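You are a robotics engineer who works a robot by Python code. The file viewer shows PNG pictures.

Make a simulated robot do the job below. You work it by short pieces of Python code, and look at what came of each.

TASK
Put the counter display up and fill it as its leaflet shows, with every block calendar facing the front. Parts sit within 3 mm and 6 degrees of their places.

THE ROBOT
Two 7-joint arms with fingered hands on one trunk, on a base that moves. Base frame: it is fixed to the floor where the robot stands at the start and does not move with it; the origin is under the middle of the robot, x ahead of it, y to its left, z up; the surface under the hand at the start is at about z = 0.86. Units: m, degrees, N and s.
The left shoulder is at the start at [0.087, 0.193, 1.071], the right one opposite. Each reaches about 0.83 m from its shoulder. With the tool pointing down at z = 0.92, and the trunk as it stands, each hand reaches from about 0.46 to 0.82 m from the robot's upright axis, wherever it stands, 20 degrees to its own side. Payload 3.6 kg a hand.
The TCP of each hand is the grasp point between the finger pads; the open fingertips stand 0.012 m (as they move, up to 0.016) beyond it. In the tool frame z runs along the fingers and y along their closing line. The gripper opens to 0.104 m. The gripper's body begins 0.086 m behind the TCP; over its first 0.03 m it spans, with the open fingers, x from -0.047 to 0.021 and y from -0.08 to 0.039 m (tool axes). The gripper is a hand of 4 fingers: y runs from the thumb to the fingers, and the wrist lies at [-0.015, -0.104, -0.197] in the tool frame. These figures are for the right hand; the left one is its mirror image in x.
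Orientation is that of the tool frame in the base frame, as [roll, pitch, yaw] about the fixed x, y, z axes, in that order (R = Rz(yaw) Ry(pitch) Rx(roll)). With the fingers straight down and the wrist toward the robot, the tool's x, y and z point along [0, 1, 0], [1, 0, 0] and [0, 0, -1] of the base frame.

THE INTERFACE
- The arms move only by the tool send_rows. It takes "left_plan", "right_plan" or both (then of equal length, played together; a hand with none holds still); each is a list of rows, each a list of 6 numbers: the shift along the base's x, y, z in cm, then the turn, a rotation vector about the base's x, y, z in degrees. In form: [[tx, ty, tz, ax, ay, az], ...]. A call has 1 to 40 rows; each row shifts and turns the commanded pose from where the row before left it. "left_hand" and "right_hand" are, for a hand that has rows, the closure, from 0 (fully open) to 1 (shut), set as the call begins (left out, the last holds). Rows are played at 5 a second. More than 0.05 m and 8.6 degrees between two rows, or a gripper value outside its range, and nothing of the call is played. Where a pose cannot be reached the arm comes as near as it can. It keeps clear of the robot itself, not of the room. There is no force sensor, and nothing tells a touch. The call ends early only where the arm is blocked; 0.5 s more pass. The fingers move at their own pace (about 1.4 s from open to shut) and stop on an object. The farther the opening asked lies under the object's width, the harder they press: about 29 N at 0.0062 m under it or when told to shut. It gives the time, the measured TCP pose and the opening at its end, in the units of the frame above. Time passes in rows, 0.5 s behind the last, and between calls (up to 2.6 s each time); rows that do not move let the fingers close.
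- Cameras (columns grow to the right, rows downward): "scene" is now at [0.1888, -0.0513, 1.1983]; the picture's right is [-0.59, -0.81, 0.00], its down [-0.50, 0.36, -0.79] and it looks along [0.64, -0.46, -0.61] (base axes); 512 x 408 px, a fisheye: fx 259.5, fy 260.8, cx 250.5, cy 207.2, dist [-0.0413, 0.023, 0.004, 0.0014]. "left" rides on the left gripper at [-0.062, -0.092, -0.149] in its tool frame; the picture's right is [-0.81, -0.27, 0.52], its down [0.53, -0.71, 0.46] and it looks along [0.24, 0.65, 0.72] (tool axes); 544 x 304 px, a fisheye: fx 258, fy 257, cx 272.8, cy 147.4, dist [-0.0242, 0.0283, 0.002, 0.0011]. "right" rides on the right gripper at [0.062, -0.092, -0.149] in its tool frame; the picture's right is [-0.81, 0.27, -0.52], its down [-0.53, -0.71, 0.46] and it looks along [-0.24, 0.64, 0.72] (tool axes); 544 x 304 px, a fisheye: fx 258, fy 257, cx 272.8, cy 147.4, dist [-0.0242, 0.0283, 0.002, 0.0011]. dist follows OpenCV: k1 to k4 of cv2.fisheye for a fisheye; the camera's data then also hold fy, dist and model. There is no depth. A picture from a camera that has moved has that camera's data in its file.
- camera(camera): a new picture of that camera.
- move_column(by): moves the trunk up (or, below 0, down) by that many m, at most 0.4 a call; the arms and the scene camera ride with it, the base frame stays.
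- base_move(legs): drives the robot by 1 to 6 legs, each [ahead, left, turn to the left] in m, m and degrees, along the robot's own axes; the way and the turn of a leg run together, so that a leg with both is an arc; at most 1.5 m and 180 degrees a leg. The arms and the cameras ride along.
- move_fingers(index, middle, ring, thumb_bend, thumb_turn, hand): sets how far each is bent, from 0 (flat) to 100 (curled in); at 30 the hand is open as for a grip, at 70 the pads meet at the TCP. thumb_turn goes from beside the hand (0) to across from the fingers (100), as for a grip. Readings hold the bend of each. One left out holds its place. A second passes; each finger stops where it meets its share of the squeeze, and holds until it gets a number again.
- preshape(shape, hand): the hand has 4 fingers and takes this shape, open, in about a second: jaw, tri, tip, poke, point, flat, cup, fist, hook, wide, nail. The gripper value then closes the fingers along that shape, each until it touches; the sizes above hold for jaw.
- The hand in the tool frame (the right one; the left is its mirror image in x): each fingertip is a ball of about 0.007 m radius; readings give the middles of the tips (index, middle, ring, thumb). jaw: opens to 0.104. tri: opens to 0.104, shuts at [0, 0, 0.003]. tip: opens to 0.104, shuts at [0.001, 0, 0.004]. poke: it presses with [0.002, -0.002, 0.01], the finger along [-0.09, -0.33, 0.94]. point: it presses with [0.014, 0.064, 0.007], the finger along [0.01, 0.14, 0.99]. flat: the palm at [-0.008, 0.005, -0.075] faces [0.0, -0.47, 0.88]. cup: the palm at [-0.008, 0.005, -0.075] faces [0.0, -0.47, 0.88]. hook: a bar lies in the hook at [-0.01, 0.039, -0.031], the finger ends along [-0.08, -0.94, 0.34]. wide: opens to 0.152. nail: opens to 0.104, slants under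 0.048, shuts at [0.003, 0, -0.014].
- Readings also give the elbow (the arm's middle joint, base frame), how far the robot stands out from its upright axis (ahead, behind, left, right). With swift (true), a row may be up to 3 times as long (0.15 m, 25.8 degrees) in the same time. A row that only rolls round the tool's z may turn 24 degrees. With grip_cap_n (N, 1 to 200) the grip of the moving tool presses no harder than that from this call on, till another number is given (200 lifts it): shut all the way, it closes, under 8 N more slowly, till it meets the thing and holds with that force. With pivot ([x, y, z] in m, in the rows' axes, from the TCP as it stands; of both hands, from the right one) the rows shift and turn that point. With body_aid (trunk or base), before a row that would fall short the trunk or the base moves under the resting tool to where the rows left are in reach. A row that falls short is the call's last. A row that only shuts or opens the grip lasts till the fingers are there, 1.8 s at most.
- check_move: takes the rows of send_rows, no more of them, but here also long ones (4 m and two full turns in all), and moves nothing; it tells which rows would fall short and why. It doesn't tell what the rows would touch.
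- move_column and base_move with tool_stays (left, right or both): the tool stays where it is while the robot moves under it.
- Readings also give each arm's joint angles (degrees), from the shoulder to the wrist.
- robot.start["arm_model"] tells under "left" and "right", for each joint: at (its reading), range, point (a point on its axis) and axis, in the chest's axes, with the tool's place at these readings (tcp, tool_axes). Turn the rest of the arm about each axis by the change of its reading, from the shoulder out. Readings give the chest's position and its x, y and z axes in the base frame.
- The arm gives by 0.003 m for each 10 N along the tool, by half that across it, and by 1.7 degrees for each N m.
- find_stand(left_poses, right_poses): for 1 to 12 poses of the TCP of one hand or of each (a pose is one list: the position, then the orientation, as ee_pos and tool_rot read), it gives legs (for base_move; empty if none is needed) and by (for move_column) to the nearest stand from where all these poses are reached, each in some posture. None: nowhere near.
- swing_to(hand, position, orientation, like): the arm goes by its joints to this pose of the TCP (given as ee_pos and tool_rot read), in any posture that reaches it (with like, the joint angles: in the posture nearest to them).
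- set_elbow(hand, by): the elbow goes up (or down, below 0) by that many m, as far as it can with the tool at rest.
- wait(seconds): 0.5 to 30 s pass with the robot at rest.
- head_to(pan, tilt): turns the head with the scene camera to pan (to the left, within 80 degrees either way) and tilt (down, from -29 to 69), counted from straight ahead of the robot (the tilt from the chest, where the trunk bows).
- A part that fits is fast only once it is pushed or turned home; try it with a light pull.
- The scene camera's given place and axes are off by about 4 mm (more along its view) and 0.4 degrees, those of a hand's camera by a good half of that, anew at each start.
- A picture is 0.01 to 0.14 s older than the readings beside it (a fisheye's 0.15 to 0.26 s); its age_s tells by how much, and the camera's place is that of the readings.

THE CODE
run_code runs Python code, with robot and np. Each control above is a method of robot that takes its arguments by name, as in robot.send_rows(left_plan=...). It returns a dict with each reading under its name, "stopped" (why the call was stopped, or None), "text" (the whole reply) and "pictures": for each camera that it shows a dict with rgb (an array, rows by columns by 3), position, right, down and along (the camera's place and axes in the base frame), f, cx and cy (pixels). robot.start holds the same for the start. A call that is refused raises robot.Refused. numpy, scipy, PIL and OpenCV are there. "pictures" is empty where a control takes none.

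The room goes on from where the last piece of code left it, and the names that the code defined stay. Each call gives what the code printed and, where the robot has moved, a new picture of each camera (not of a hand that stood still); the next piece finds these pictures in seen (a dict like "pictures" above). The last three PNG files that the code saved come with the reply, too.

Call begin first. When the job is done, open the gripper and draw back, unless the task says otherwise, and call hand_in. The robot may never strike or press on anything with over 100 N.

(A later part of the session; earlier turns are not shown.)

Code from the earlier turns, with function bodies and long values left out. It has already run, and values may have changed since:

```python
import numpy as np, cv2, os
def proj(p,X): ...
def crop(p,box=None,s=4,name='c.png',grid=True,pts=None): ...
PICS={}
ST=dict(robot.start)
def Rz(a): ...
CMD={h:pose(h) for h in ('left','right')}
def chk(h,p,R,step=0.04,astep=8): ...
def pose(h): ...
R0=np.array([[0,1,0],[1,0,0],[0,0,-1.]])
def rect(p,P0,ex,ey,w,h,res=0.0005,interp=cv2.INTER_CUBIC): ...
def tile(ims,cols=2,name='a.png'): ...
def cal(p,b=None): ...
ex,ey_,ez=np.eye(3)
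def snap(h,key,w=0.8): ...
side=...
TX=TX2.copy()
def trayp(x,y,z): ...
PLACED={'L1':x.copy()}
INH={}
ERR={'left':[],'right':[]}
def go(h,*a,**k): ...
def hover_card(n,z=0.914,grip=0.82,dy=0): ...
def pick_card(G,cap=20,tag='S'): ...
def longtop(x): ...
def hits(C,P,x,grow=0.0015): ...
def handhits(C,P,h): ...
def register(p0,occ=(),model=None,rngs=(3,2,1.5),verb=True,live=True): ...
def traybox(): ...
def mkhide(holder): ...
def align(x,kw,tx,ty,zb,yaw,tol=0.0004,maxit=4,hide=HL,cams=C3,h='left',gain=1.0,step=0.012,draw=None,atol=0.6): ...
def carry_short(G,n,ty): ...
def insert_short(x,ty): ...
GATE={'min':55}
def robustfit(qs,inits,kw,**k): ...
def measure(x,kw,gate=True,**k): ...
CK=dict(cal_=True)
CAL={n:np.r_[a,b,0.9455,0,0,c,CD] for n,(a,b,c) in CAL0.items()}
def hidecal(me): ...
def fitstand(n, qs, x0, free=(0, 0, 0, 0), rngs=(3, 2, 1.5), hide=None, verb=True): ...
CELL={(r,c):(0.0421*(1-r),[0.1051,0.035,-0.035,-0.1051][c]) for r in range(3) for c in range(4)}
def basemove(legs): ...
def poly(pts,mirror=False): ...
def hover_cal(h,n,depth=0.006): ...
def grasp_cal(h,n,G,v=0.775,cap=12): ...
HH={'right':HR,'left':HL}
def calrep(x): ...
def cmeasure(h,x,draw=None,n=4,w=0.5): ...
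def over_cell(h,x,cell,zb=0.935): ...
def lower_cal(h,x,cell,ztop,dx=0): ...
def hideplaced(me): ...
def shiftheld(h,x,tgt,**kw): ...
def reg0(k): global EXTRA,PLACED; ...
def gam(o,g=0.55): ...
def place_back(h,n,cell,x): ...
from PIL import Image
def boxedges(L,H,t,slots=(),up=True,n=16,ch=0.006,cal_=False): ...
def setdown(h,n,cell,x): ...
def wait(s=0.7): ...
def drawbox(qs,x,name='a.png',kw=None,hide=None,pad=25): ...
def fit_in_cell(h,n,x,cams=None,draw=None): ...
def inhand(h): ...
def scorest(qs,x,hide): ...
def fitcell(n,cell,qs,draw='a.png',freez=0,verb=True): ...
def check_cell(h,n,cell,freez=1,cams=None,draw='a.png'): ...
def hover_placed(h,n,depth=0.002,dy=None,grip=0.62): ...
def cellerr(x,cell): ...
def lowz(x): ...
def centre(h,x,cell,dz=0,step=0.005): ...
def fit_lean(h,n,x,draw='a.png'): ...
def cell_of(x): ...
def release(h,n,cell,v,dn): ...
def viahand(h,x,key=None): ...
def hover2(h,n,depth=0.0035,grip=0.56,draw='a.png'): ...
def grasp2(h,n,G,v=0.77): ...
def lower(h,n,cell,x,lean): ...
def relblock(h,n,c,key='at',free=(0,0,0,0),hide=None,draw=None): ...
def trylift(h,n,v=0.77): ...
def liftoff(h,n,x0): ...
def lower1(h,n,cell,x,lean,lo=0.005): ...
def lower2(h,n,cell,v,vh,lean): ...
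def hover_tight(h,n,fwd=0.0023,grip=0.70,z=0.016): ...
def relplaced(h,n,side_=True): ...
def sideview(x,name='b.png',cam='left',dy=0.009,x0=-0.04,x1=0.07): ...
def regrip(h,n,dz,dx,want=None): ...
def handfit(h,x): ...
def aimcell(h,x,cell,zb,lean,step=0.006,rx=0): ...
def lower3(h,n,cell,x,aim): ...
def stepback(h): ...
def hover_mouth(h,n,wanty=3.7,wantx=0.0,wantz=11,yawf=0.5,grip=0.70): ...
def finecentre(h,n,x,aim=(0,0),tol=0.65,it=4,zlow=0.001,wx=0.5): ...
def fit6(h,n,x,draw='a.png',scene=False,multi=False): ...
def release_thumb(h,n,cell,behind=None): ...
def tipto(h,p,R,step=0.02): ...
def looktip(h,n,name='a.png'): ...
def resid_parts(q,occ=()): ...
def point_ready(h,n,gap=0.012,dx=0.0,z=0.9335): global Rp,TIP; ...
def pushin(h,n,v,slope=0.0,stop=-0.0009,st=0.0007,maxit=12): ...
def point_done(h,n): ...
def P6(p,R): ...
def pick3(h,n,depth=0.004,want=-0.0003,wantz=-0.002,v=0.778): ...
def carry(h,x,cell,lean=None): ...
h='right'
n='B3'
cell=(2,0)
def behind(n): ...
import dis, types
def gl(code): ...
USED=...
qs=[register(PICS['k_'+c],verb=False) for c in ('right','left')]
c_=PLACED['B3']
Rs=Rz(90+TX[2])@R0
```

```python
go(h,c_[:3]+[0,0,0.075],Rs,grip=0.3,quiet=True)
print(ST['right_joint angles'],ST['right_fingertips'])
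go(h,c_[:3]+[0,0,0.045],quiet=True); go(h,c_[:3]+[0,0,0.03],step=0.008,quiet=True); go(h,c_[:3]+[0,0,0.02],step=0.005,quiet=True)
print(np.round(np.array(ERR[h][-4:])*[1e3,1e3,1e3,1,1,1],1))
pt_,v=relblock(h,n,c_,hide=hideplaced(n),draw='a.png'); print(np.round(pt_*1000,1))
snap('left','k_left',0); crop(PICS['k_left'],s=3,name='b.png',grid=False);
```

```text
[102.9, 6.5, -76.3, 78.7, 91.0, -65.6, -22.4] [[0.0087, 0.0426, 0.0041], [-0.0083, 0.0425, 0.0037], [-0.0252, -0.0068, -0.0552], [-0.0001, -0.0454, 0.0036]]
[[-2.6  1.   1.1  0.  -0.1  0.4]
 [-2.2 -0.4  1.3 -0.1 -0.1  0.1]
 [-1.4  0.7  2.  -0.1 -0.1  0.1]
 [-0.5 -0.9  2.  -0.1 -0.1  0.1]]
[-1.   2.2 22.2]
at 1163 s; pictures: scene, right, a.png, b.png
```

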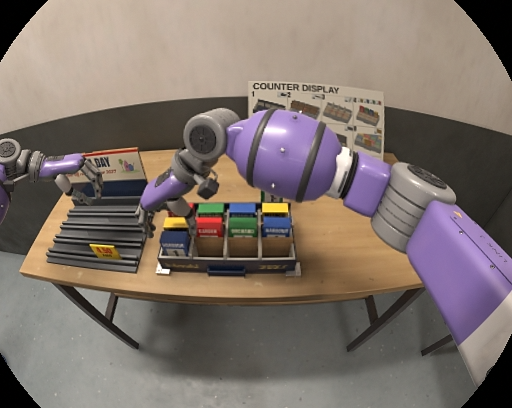

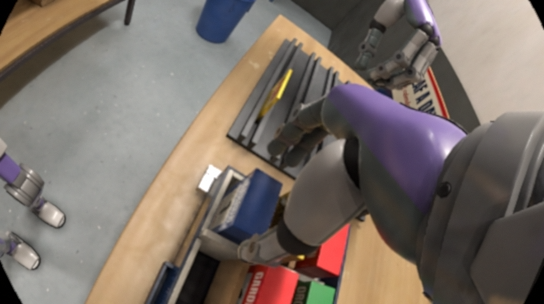

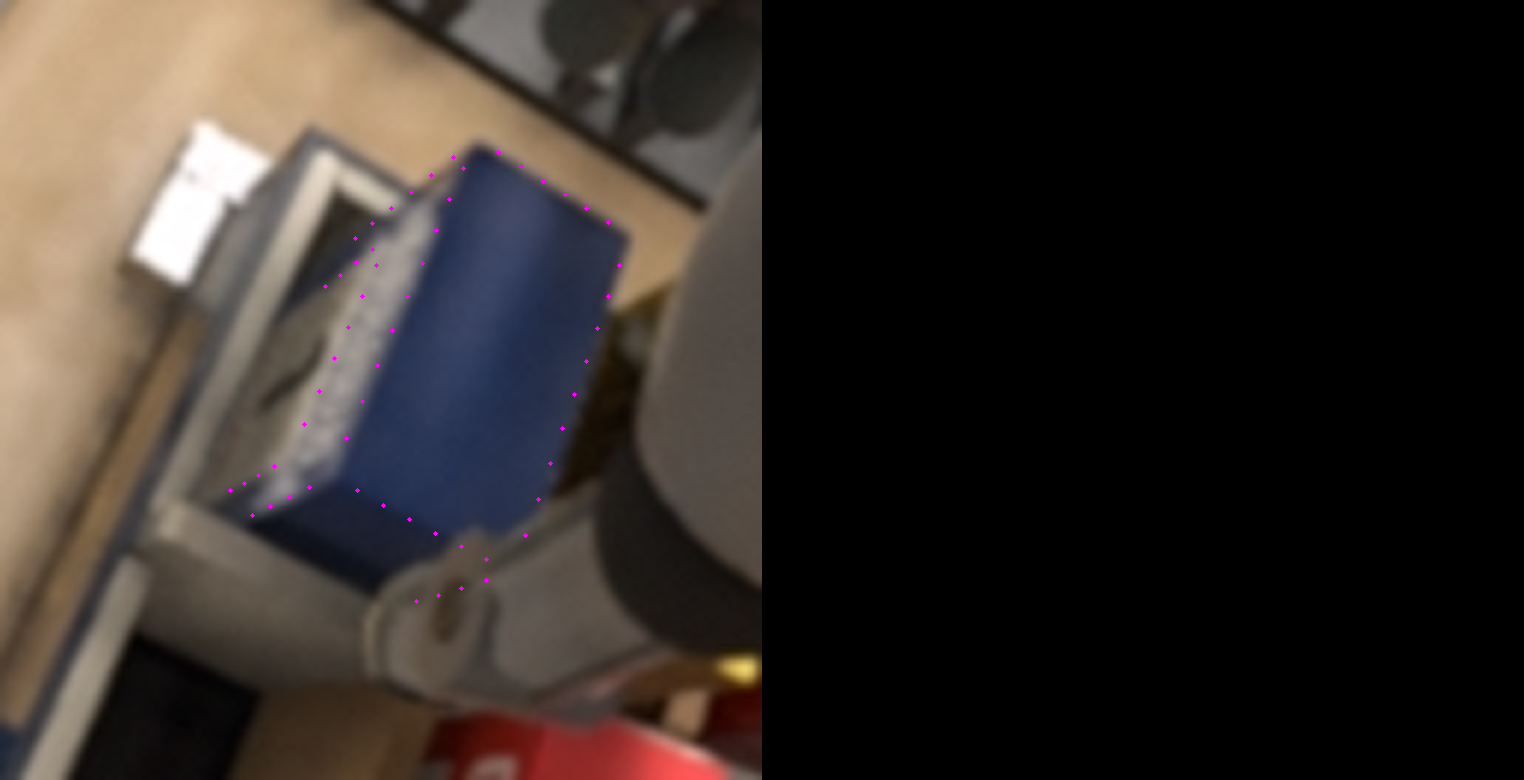

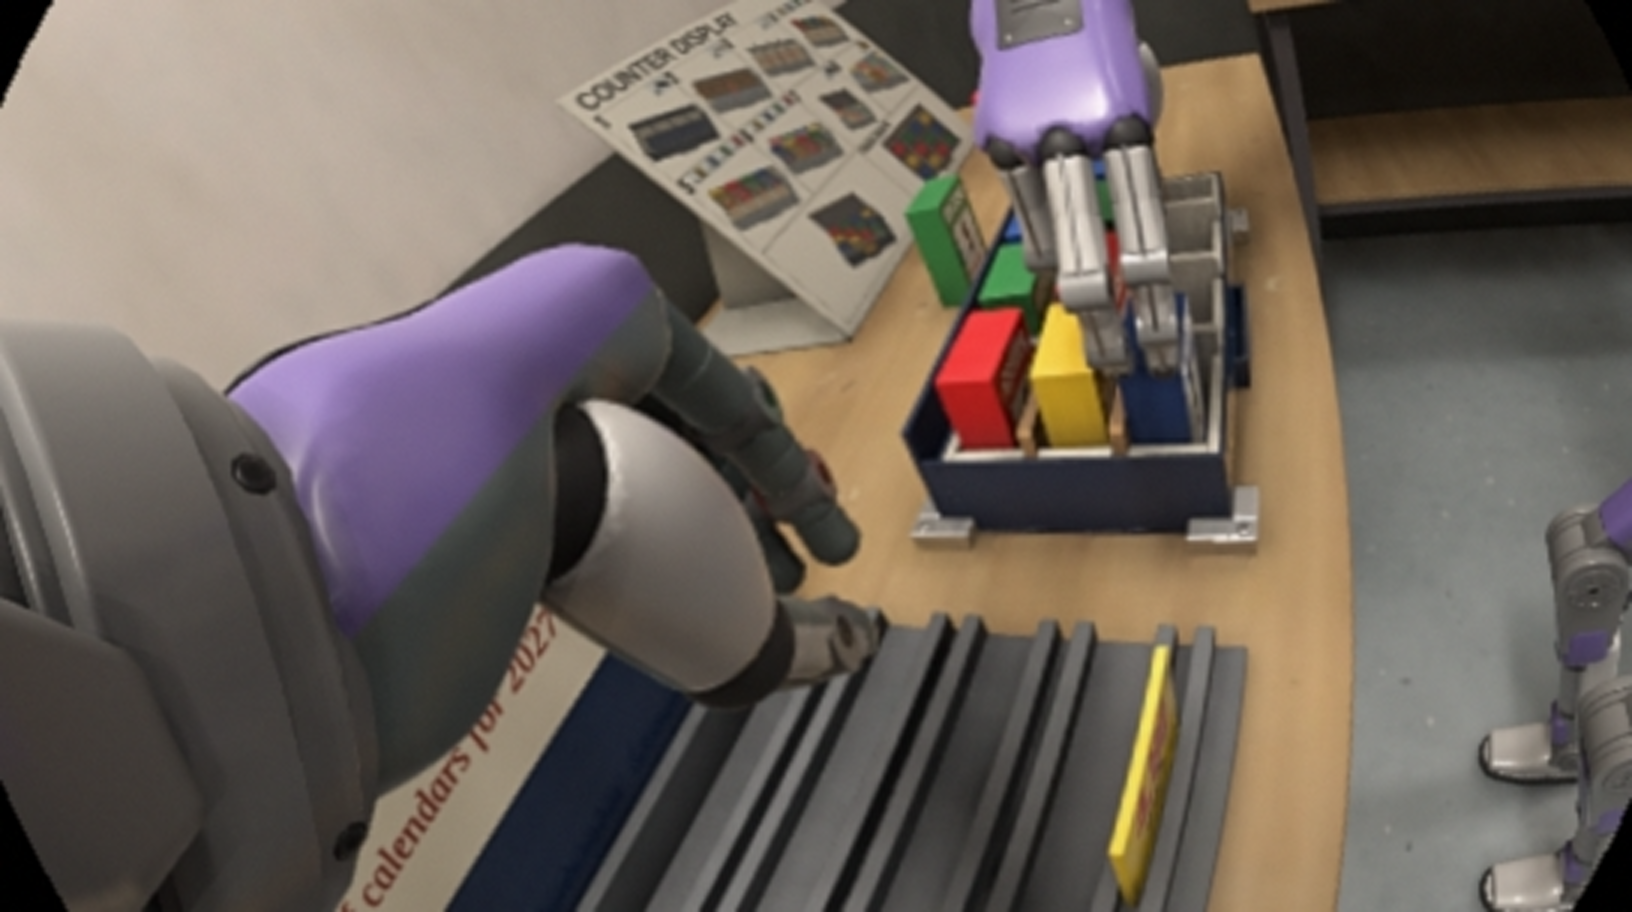

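```python
go(h,CMD[h][0]+Rs@[-0.0008,0.002,0.012],step=0.004,quiet=True)
go(h,CMD[h][0]+Rs@[0,0,0.012],step=0.004,quiet=True)
pt_,v=relblock(h,n,c_,hide=hideplaced(n),draw=None); print(np.round(pt_*1000,1))
q=register(snap('left','k_left',0),[],verb=False); pm,Rm=pose(h)
tp=np.array(ST['right_fingertips'])@Rm.T+pm; print(np.round(tp,4),c_[:3])
u=proj(q,tp); uc=u[0]
crop(q,(uc[0]-60,uc[1]-50,uc[0]+50,uc[1]+40),s=8,name='b.png',grid=False,pts=u[:2]);
```

```text
[ 0.8 -2.9 -1.1]
[[0.4044 0.2844 0.9401]
 [0.4214 0.2845 0.9405]
 [0.4388 0.2355 0.9996]
 [0.4142 0.1965 0.9408]] [0.4137 0.2397 0.947 ]
at 1166 s; pictures: scene, right, b.png
```

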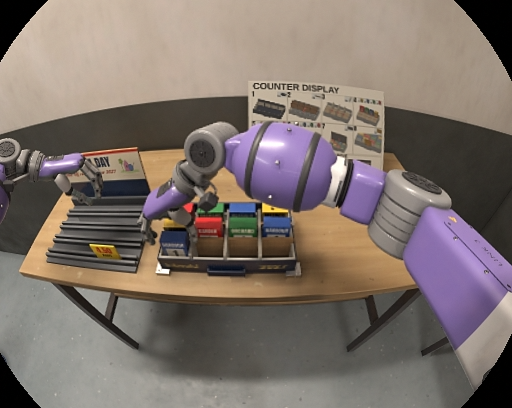

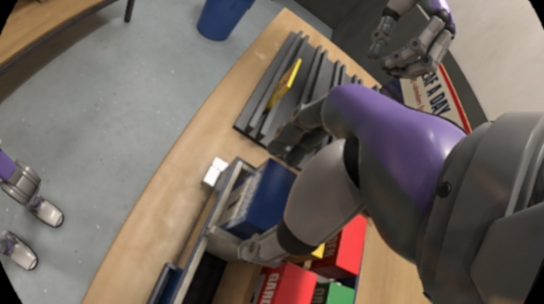

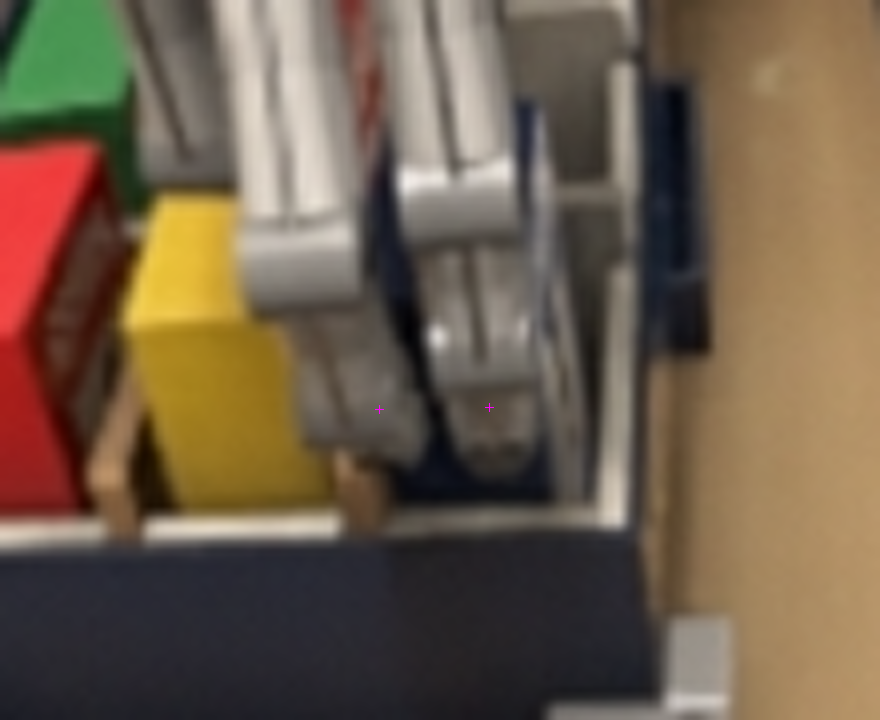

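```python
go(h,CMD[h][0]+Rs@[0,-0.0018,0.001],step=0.001,quiet=True)
go(h,grip=0.42,cap=200,extra=2,quiet=True); print(ST['right_fingertips'],ST['right_gripper_width'])
go(h,grip=0.5,cap=200,extra=4,quiet=True); print(ST['right_fingertips'],ST['right_gripper_width'])
x=c_.copy(); v,v6=fit_lean(h,n,x)
go(h,CMD[h][0]+[0,0,0.004],step=0.001,quiet=True); x=v.copy(); x[2]+=0.003
v,v6=fit_lean(h,n,x); print(ST['right_fingertips'])
```

```text
[[0.0075, 0.0371, 0.0051], [-0.0092, 0.0376, 0.0043], [-0.0252, -0.0068, -0.0552], [0.0004, -0.0388, 0.0024]] 0.0612
[[0.0085, 0.0341, 0.0041], [-0.0092, 0.0337, 0.0047], [-0.0249, -0.0046, -0.0616], [0.0006, -0.0338, 0.0023]] 0.0523
  fixed-tilt foot [  2.4  -0.8 859.5] low -3.5 | free [  1.2  -2.3 854.1] [-2.5  1.9] vs [0. 0.] yaw -0.6 w 0.0525 sc 13
  fixed-tilt foot [  2.7   1.2 863.4] low 0.4 | free [  3.1   2.4 865.3] [ 1.7 -0.7] vs [0. 0.] yaw -0.5 w 0.0528 sc 18
[[0.0083, 0.033, 0.0034], [-0.009, 0.033, 0.0037], [-0.025, -0.0061, -0.0604], [0.0004, -0.0345, 0.0028]]
at 1172 s; pictures: scene, right, a.png
```

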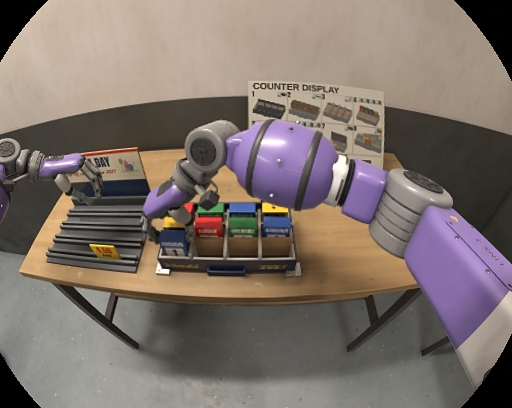

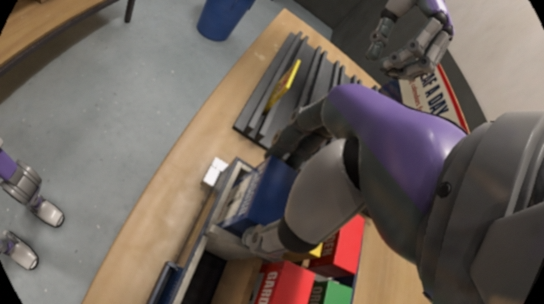

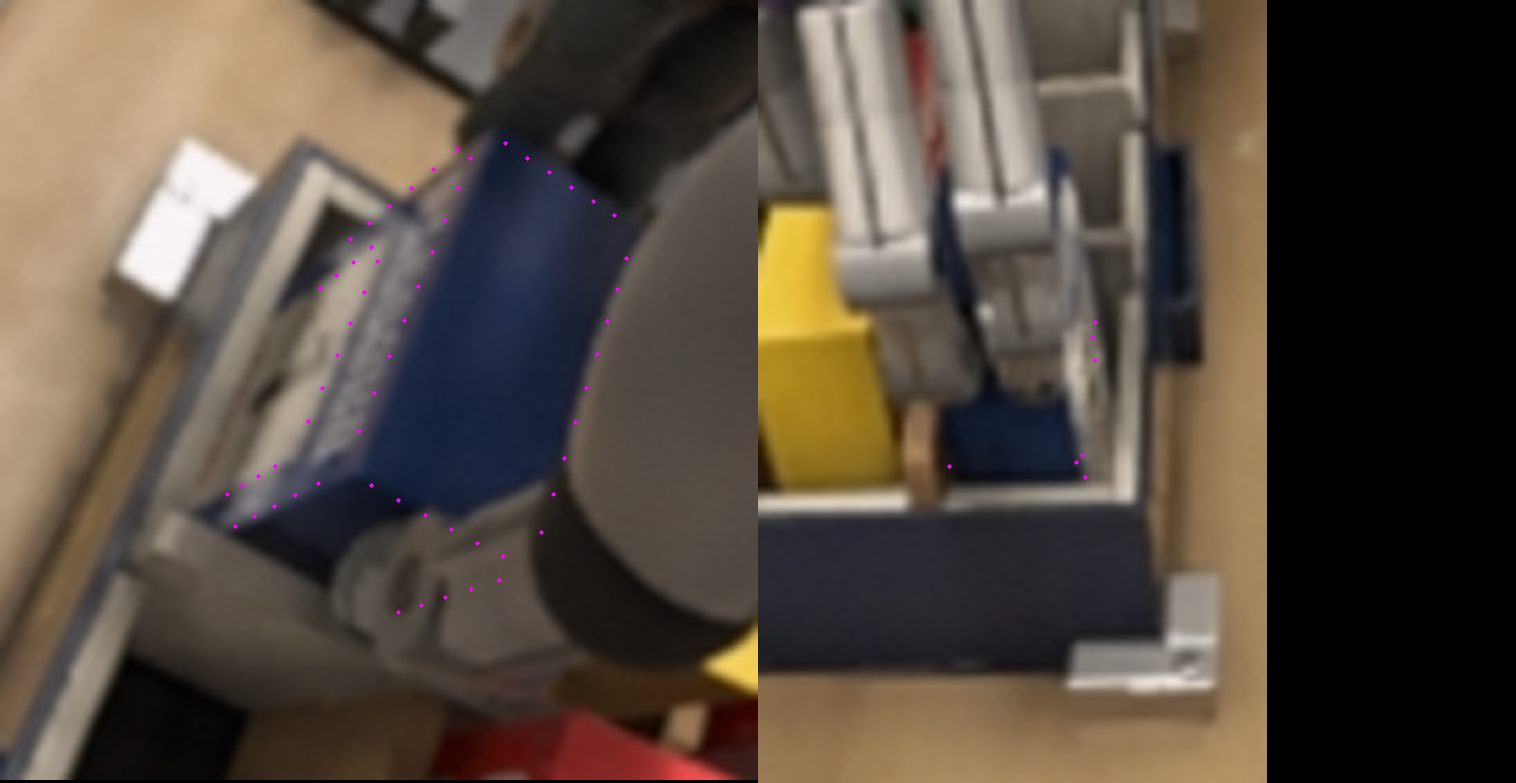

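```python
a0={c:snap(c,'a0'+c,0) for c in ('right','scene','left')}
go(h,CMD[h][0]+[0,0,0.003],step=0.001,quiet=True); wait(0.5)
a1={c:snap(c,'a1'+c,0) for c in ('right','scene','left')}
ims=[]
for a in (a0,a1):
    for c in ('right','scene','left'):
        u=proj(cal(a[c]),(c_[:3]-[0,0,0.015])[None])[0] if a is a0 else proj(cal(a0[c]),(c_[:3]-[0,0,0.015])[None])[0]
        r_=45 if c!='scene' else 30
        ims.append(gam(crop(a[c],(u[0]-r_,u[1]-r_,u[0]+r_,u[1]+r_),s=270/r_,name=None,grid=True),0.7))
tile(ims,cols=3,name='a.png')
```

```text
at 1173 s; pictures: scene, right, a.png
```

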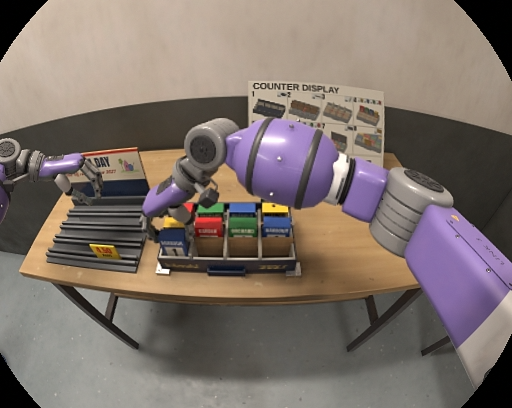

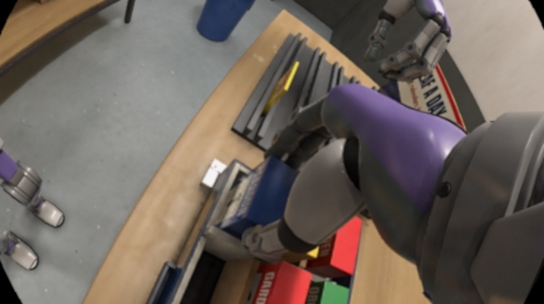

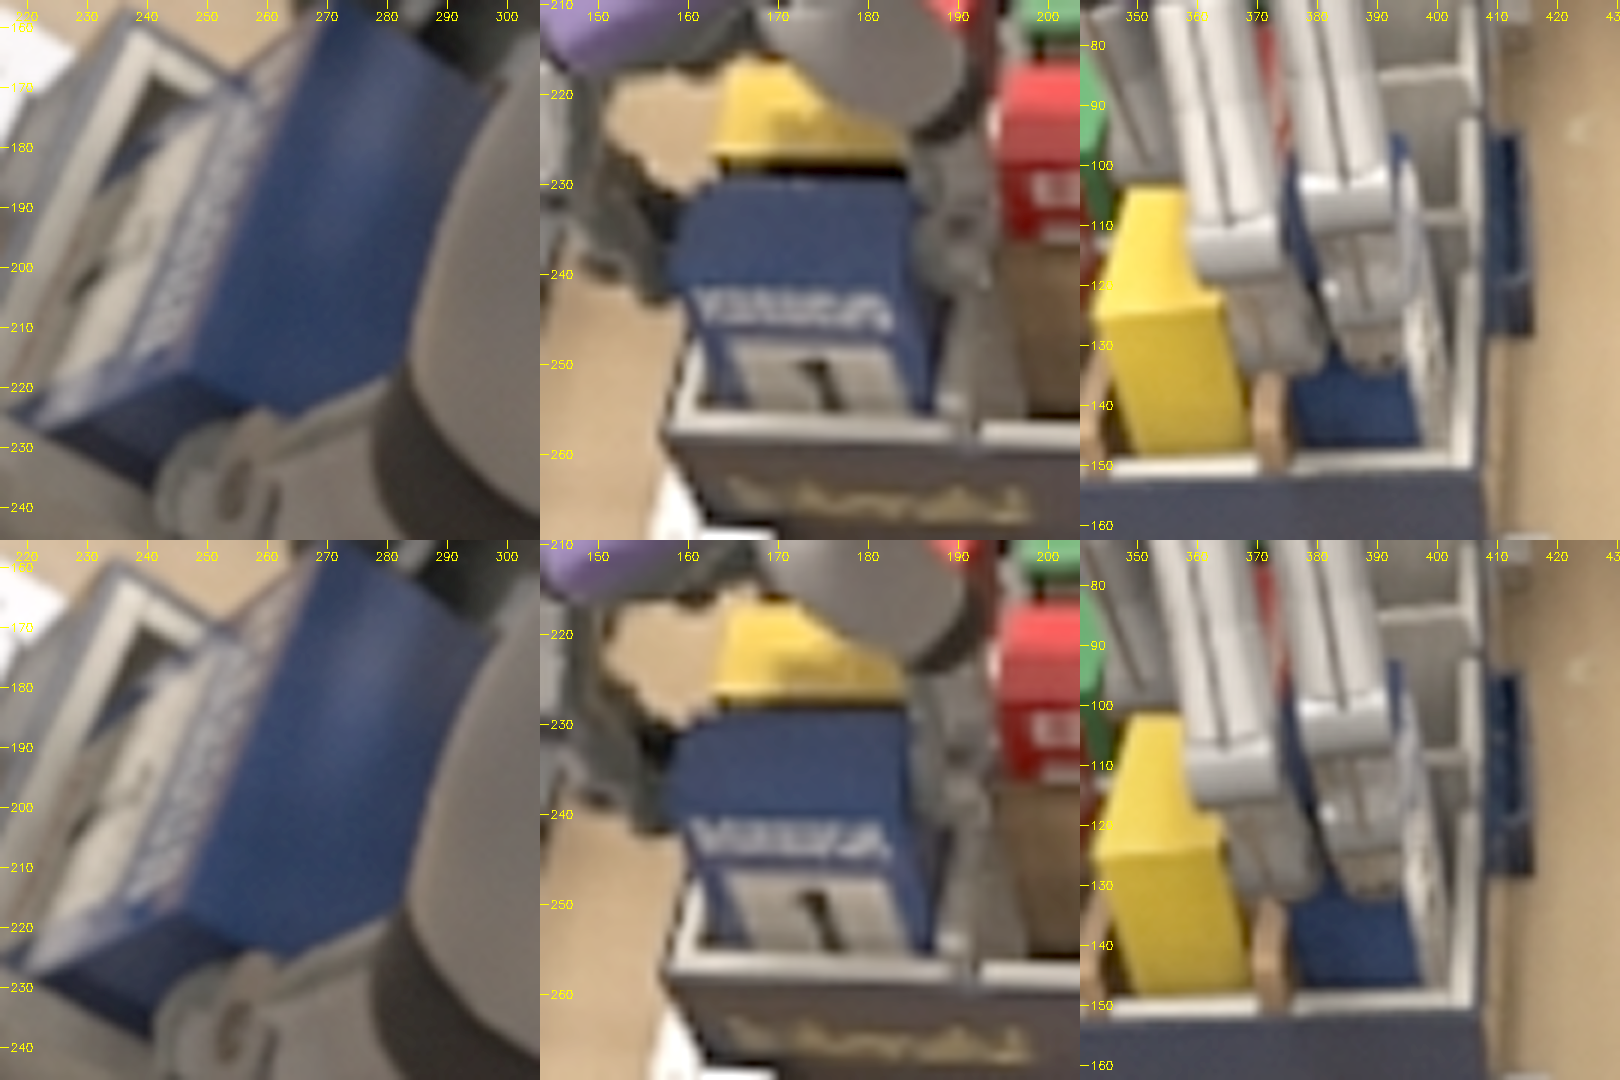

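```python
def sidex(p,cell,Yf,z0=0.919,z1=0.927):
    q=register(p,[],verb=False); Xc=trayp(*CELL[cell],0)[0]
    Xs=np.arange(-0.024,0.024,0.0002); im=rect(q,[Xc-0.024,Yf,z1],[1,0,0],[0,0,-1],0.048,z1-z0,0.0002).astype(float)
    b=(im[...,2]-im[...,0]).mean(0); g=np.gradient(b); Xs=-24+0.2*(np.arange(len(b))+.5)
    i0=np.argmax(g[:120]); i1=120+np.argmin(g[120:])
    return np.round([Xs[i0],Xs[i1],(Xs[i0]+Xs[i1])/2],1)
Yf=c_[1]+0.0276
print(sidex(PICS['a1left'],cell,Yf))
go(h,CMD[h][0]+[-0.0038,0.0003,0],step=0.001,quiet=True)
go(h,CMD[h][0]+[0,0,-0.004],step=0.001,quiet=True); wait(0.5)
print(sidex(snap('left','k_left',0),cell,Yf))
q=register(PICS['k_left'],[],verb=False)
Image.fromarray(gam(side(q,Yf,0.375,0.48,0.9,0.96,res=0.0001),0.7)).save('b.png'); print(trayp(*CELL[cell],0))
```

```text
[-11.3  17.1   2.9]
[-13.7  17.3   1.8]
[0.4099 0.2405 0.    ]
at 1176 s; pictures: scene, right, b.png
```

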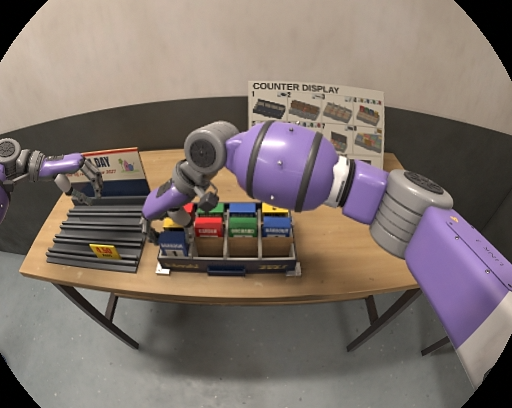

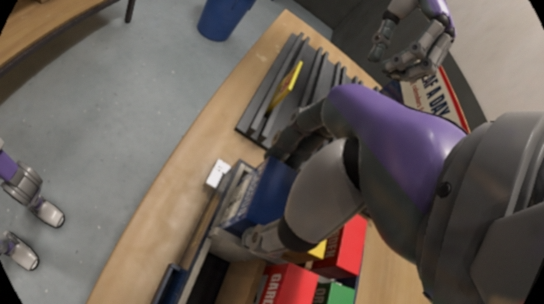

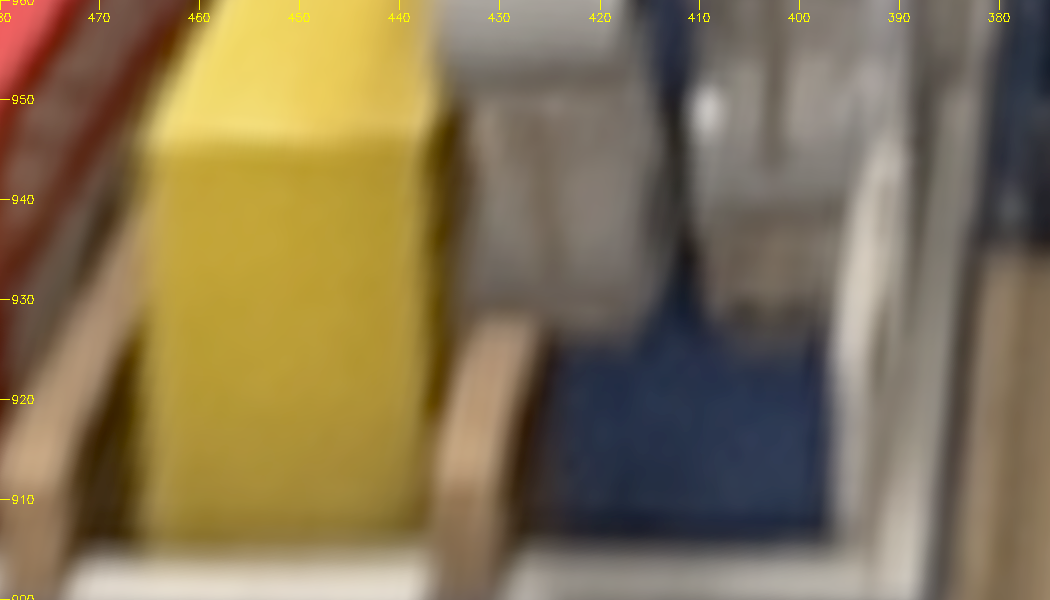

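```python
go(h,CMD[h][0]+[0,0,-0.0035],step=0.001,quiet=True); wait(0.5)
print(sidex(snap('left','k_left',0),cell,Yf,0.912,0.92), np.round((pose(h)[0]-CMD[h][0])*1000,1))
go(h,grip=0.33,cap=200,extra=3,quiet=True)
go(h,CMD[h][0]+[0,0,0.025],step=0.005,quiet=True); go(h,CMD[h][0]+[0,0,0.05],quiet=True)
go(h,trayp(CELL[cell][0]-0.01,CELL[cell][1]-0.055,1.02),Rz(TX[2])@R0,grip=0.68,quiet=True)
v=check_cell(h,n,cell)
```

```text
[-13.1  18.9   2.9] [-0.8  1.9  2. ]
B3 in (2, 0) off mm [1.1 0.8 0. ] yaw -0.2 score 51
at 1186 s; pictures: scene, right, a.png
```

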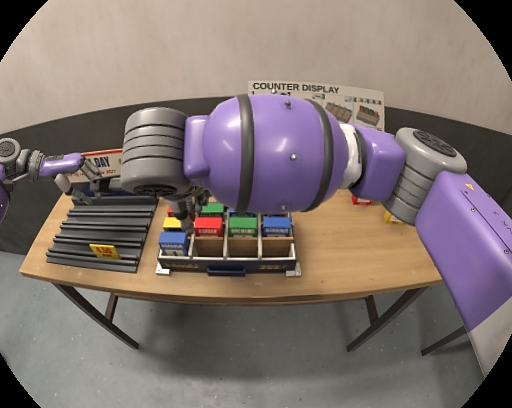

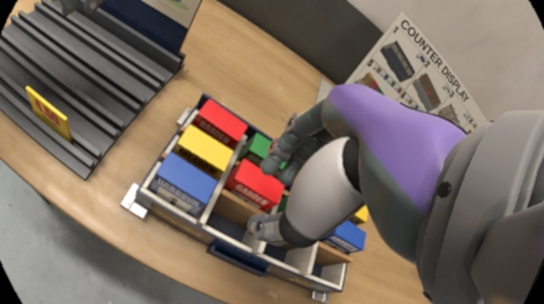

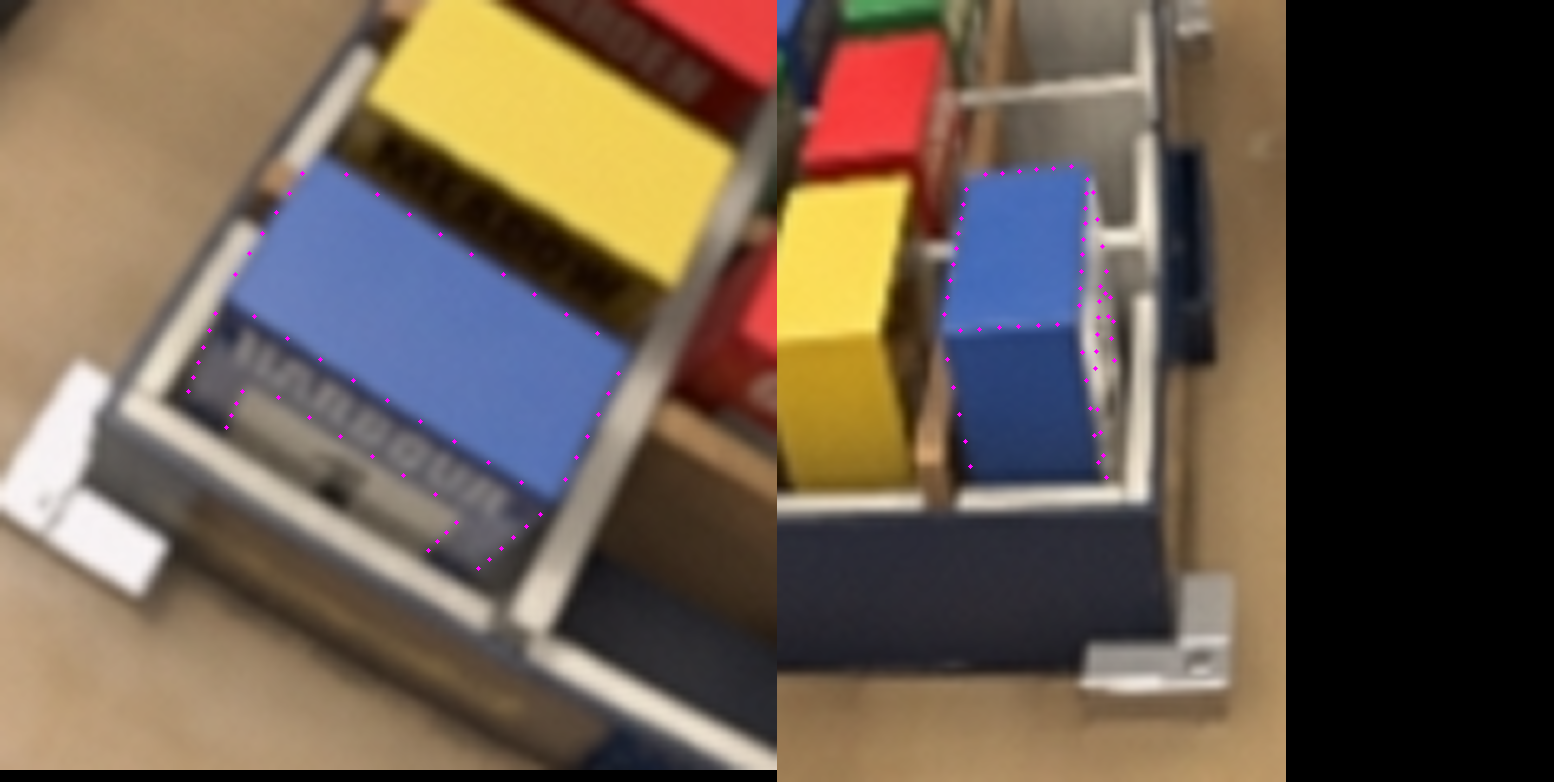

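```python
n='Y1'; cell=(2,1); print(CAL)
go(h,np.r_[CMD[h][0][:2],1.06],quiet=True)
go(h,np.r_[CAL[n][:2],1.06],Rz(CAL[n][5])@R0,quiet=True)
x,x0=pick3(h,n,wantz=-0.001)
```

```text
{'G1': array([ 0.5937,  0.0317,  0.943 ,  0.    ,  0.    , -1.4735,  0.0276,  0.0842,  0.0271]), 'R3': array([ 0.6109, -0.2323,  0.943 ,  0.    ,  0.    , -2.1234,  0.0276,  0.0842,  0.0271]), 'Y1': array([ 0.5363, -0.3143,  0.943 ,  0.    ,  0.    , -9.132 ,  0.0276,  0.0842,  0.0271])}
Y1 71 res 0.62 [ 536.  -314.4  943. ] yaw -9.1 [27.6 84.2 27.1]
rel [-1.   3.9 34.4] shift [ 1.6 -1.7  0. ] z err 2.1 dyaw 0.0
at height [-0.3  0.3 -2.4]
at height [-0.2  0.4 -2.2]
at height [-0.1  0.6 -0.8]
64/0.25 sd [0.42 0.26 0.76] [0.11 0.17 0.21]
score 45 tilt [ 1.4  1.2 -0.1] inhand (array([ 0.6,  1.1, -4. ]), array([ 1.61,  0.93, -0.32])) 0.0253
[[0.0087, 0.0196, 0.0035], [-0.008, 0.0199, 0.0039], [-0.0245, -0.0038, -0.0663], [0.0014, -0.0189, 0.0026]] [60.0, 60.0, 100.0, 61.0, 100.0]
at 1202 s; pictures: scene, right, a.png
```

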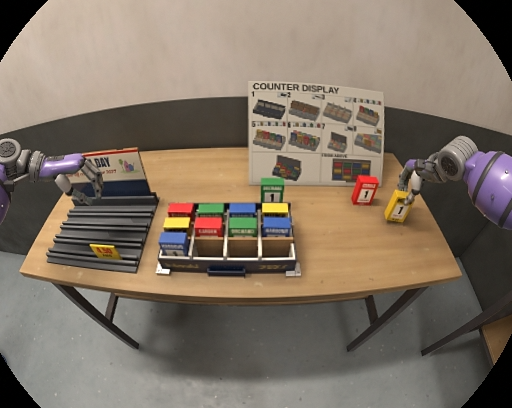

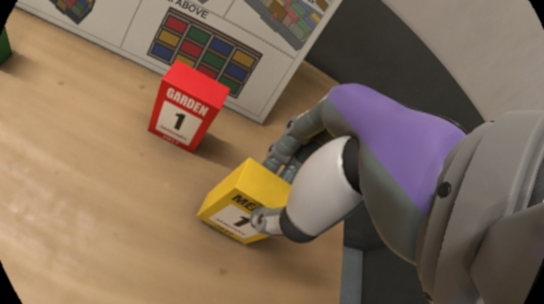

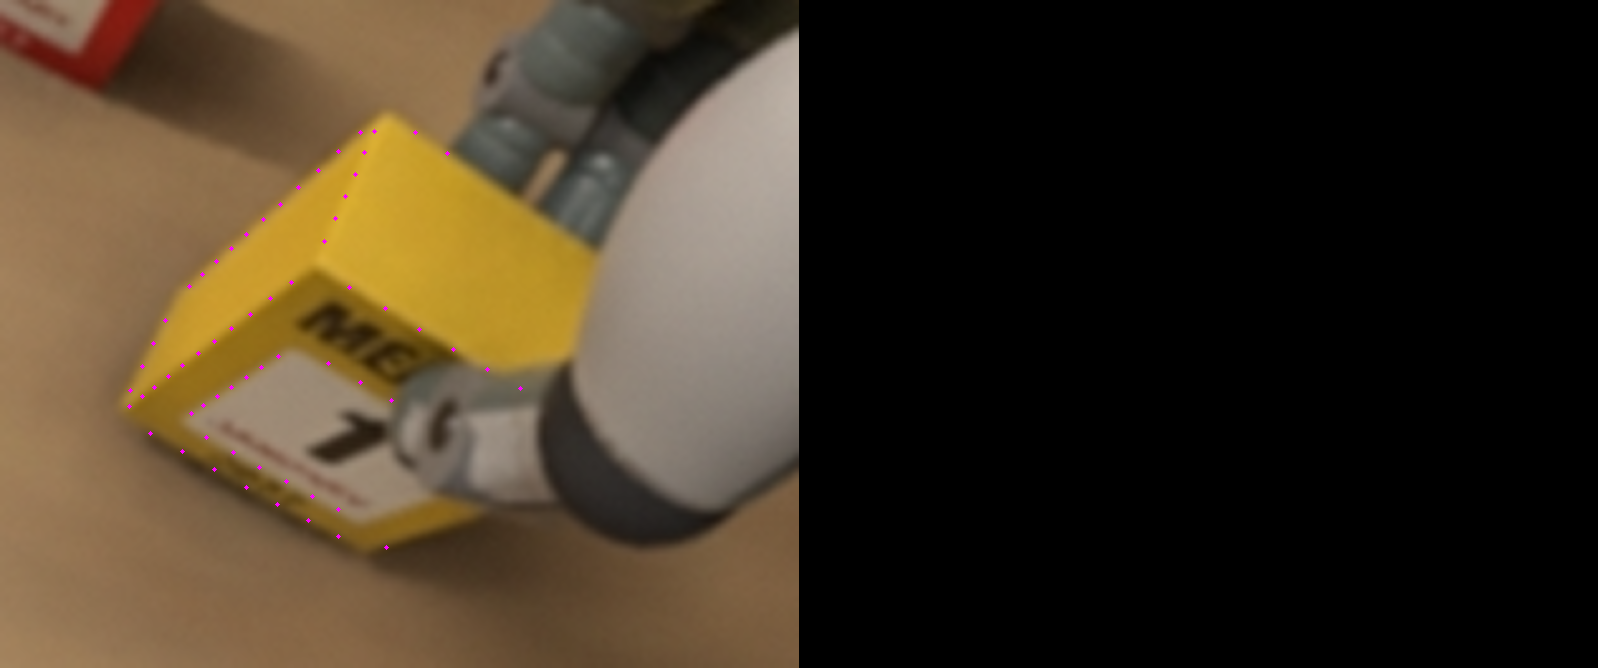

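```python
INH.clear(); GATE['min']=40
x=measure(x,CK,cams=(h,'scene'),hide=HH[h],n=8,draw='a.png',w=0.5); print(inhand(h), x, np.round((pose(h)[0]-x[:3])*1000,1))
```

```text
numpy/_core/fromnumeric.py:3860: RuntimeWarning: Mean of empty slice.
  return _methods._mean(a, axis=axis, dtype=dtype,
numpy/_core/_methods.py:144: RuntimeWarning: invalid value encountered in scalar divide
  ret = ret.dtype.type(ret / rcount)
[r 0 nan 0.0] [s 163 0.28 0.1] 58/0.23 63/0.22 sd [0.29 0.17 0.48] [0.11 0.14 0.21]
score 86 bottom [  79.3 -479.9  868. ] [  88.1 -425.4  867.7] top [  78.2 -479.2  952.2] [  87.  -424.7  951.9] ang [-0.34 -0.85 -9.17] dims [27.6 84.2 27.1]
(array([-0.4,  4.9,  0.9]), array([-0.16, -1.07,  0.35])) [ 0.5405 -0.3152  0.952  -0.3392 -0.8506 -8.5604  0.0276  0.0842  0.0271] [-4.6 -0.8  0.5]
at 1203 s; pictures: scene, a.png
```

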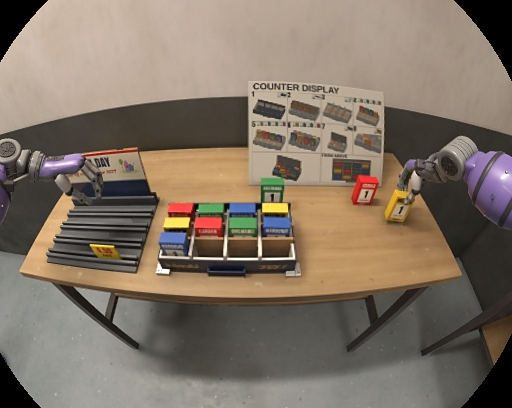

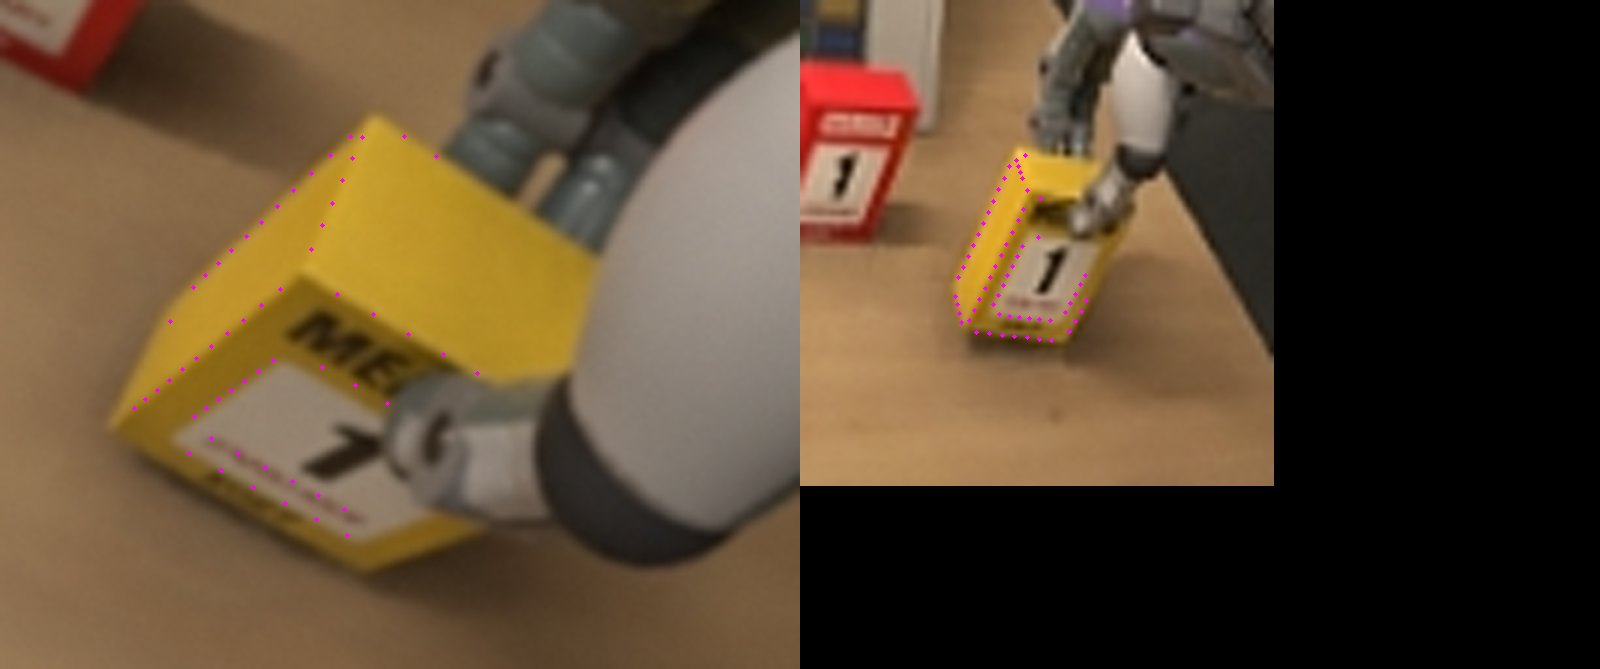

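```python
go(h,CMD[h][0]+[0,0,-0.0115],step=0.003,quiet=True); go(h,grip=0.62,extra=3,quiet=True); INH.clear()
go(h,CMD[h][0]+[0,0,0.0035],step=0.001,quiet=True)
pt_,vv=relblock(h,n,CAL[n]); print(np.round(pt_*1000,1),vv)
CAL[n]=vv.copy()
x,x0=trylift(h,n,0.778); print(ST[h+'_fingertips'])
```

```text
[0.2 1.7 1.8] [ 0.5372 -0.3142  0.943   0.      0.     -8.8129  0.0276  0.0842  0.0271]
66/0.23 sd [0.39 0.22 0.66] [0.1  0.18 0.19]
score 48 tilt [0.8 0.5 0.6] inhand (array([ 0.5, -0.3,  0.5]), array([1.05, 0.39, 0.67])) 0.0243
[[0.0089, 0.0186, 0.0048], [-0.0079, 0.0187, 0.0041], [-0.0254, -0.0046, -0.0643], [-0.0001, -0.0211, 0.0025]]
at 1211 s; pictures: scene, right, a.png
```

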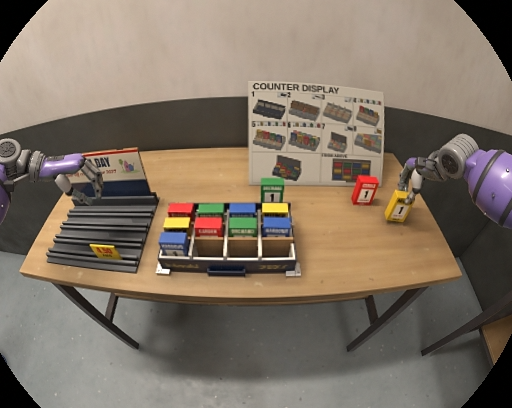

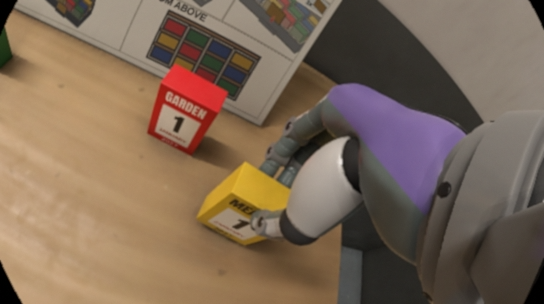

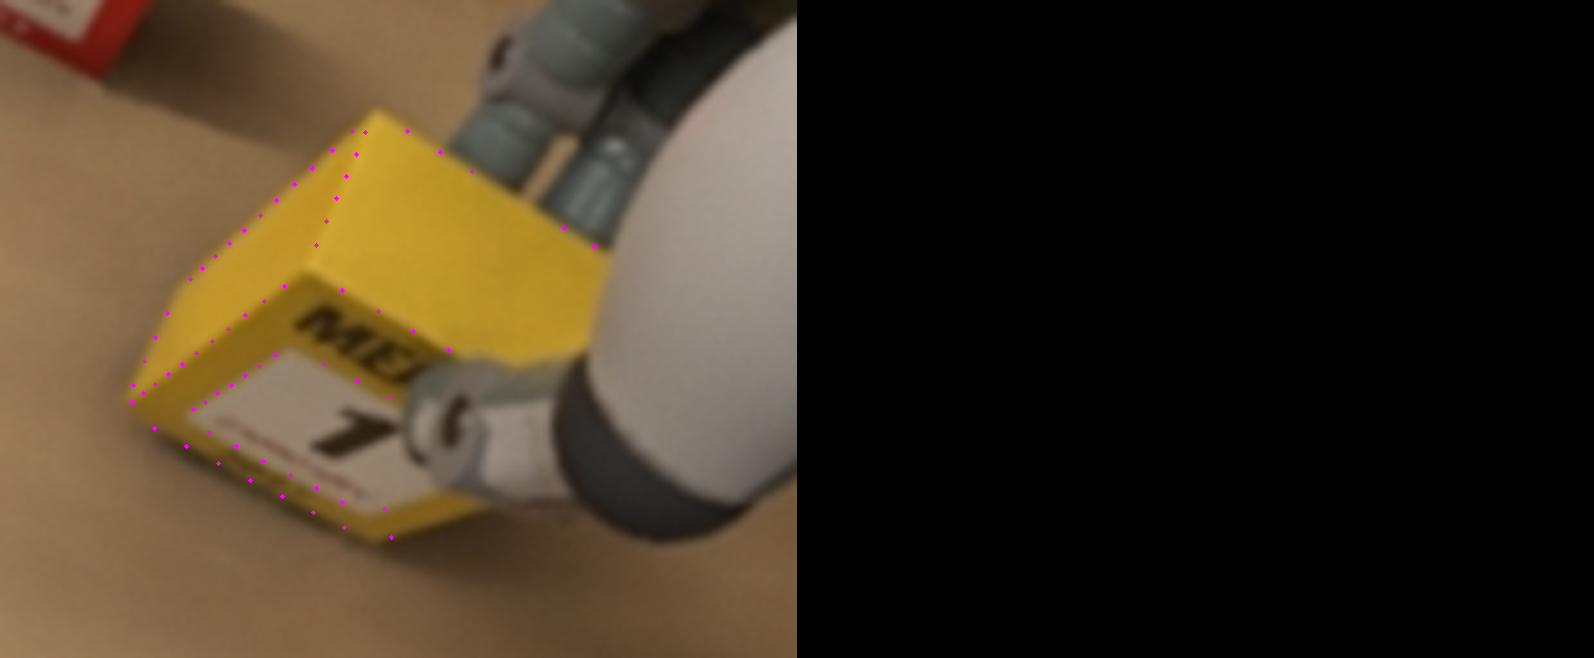

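```python
INH.clear(); x=liftoff(h,n,x0)
x,lean=carry(h,x,cell)
```

```text
[r 114 0.17 0.4] [l 104 0.26 0.3] [s 145 0.27 0.3] 65/0.30 63/0.68 53/0.45 sd [0.13 0.08 0.17] [0.09 0.12 0.19]
score 91 bottom [-45.3   5.  969.8] [-45.6  60.2 970. ] top [ -43.9    4.6 1053.9] [ -44.1   59.8 1054.2] ang [0.25 1.   0.22] dims [27.6 84.2 27.1]
   (array([-0.2,  1.2,  3.9]), array([-0.  ,  0.55,  0.55]))
lean 1.5
[r 120 0.14 1.3] [l 88 0.27 0.2] [s 136 0.26 0.1] 64/0.25 62/0.58 47/0.37 sd [0.15 0.08 0.26] [0.09 0.12 0.17]
score 98 bottom [-42.7   7.  934.4] [-43.2  62.2 934.5] top [ -43.7    6.8 1018.6] [ -44.2   62.  1018.7] ang [ 0.12 -0.7   0.53] dims [27.6 84.2 27.1]
   [ -0.8  -0.4 934.5] (array([0.1, 1.3, 3.6]), array([0.38, 1.08, 0.95]))
[r 117 0.18 1.7] [l 87 0.27 0.3] [s 129 0.25 0.2] 63/0.25 61/0.84 51/0.36 sd [0.19 0.08 0.3 ] [0.09 0.15 0.17]
score 93 bottom [-41.8   7.6 927.1] [-41.9  62.8 927.7] top [ -45.3    6.8 1011.3] [ -45.5   62.  1011.8] ang [ 0.53 -2.42  0.1 ] dims [27.6 84.2 27.1]
   [  0.3   0.2 927.4] (array([0.2, 0.7, 3.2]), array([0.8 , 0.33, 1.  ])) 0.0238
[r 118 0.16 1.4] [l 88 0.25 0.3] [s 128 0.25 0.1] 63/0.22 60/0.67 49/0.44 sd [0.15 0.08 0.26] [0.09 0.11 0.16]
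score 98 bottom [-41.    8.2 926. ] [-41.1  63.4 927.1] top [ -43.1    6.4 1010.2] [ -43.2   61.6 1011.3] ang [ 1.18 -1.46  0.1 ] dims [27.6 84.2 27.1]
   [  1.1   0.8 926.6] (array([-0.1,  1. ,  3.8]), array([1.44, 0.8 , 1.01])) 0.0243
TCP-top [ 1.7 -0.1  2.8]
at 1226 s; pictures: scene, right, a.png
```

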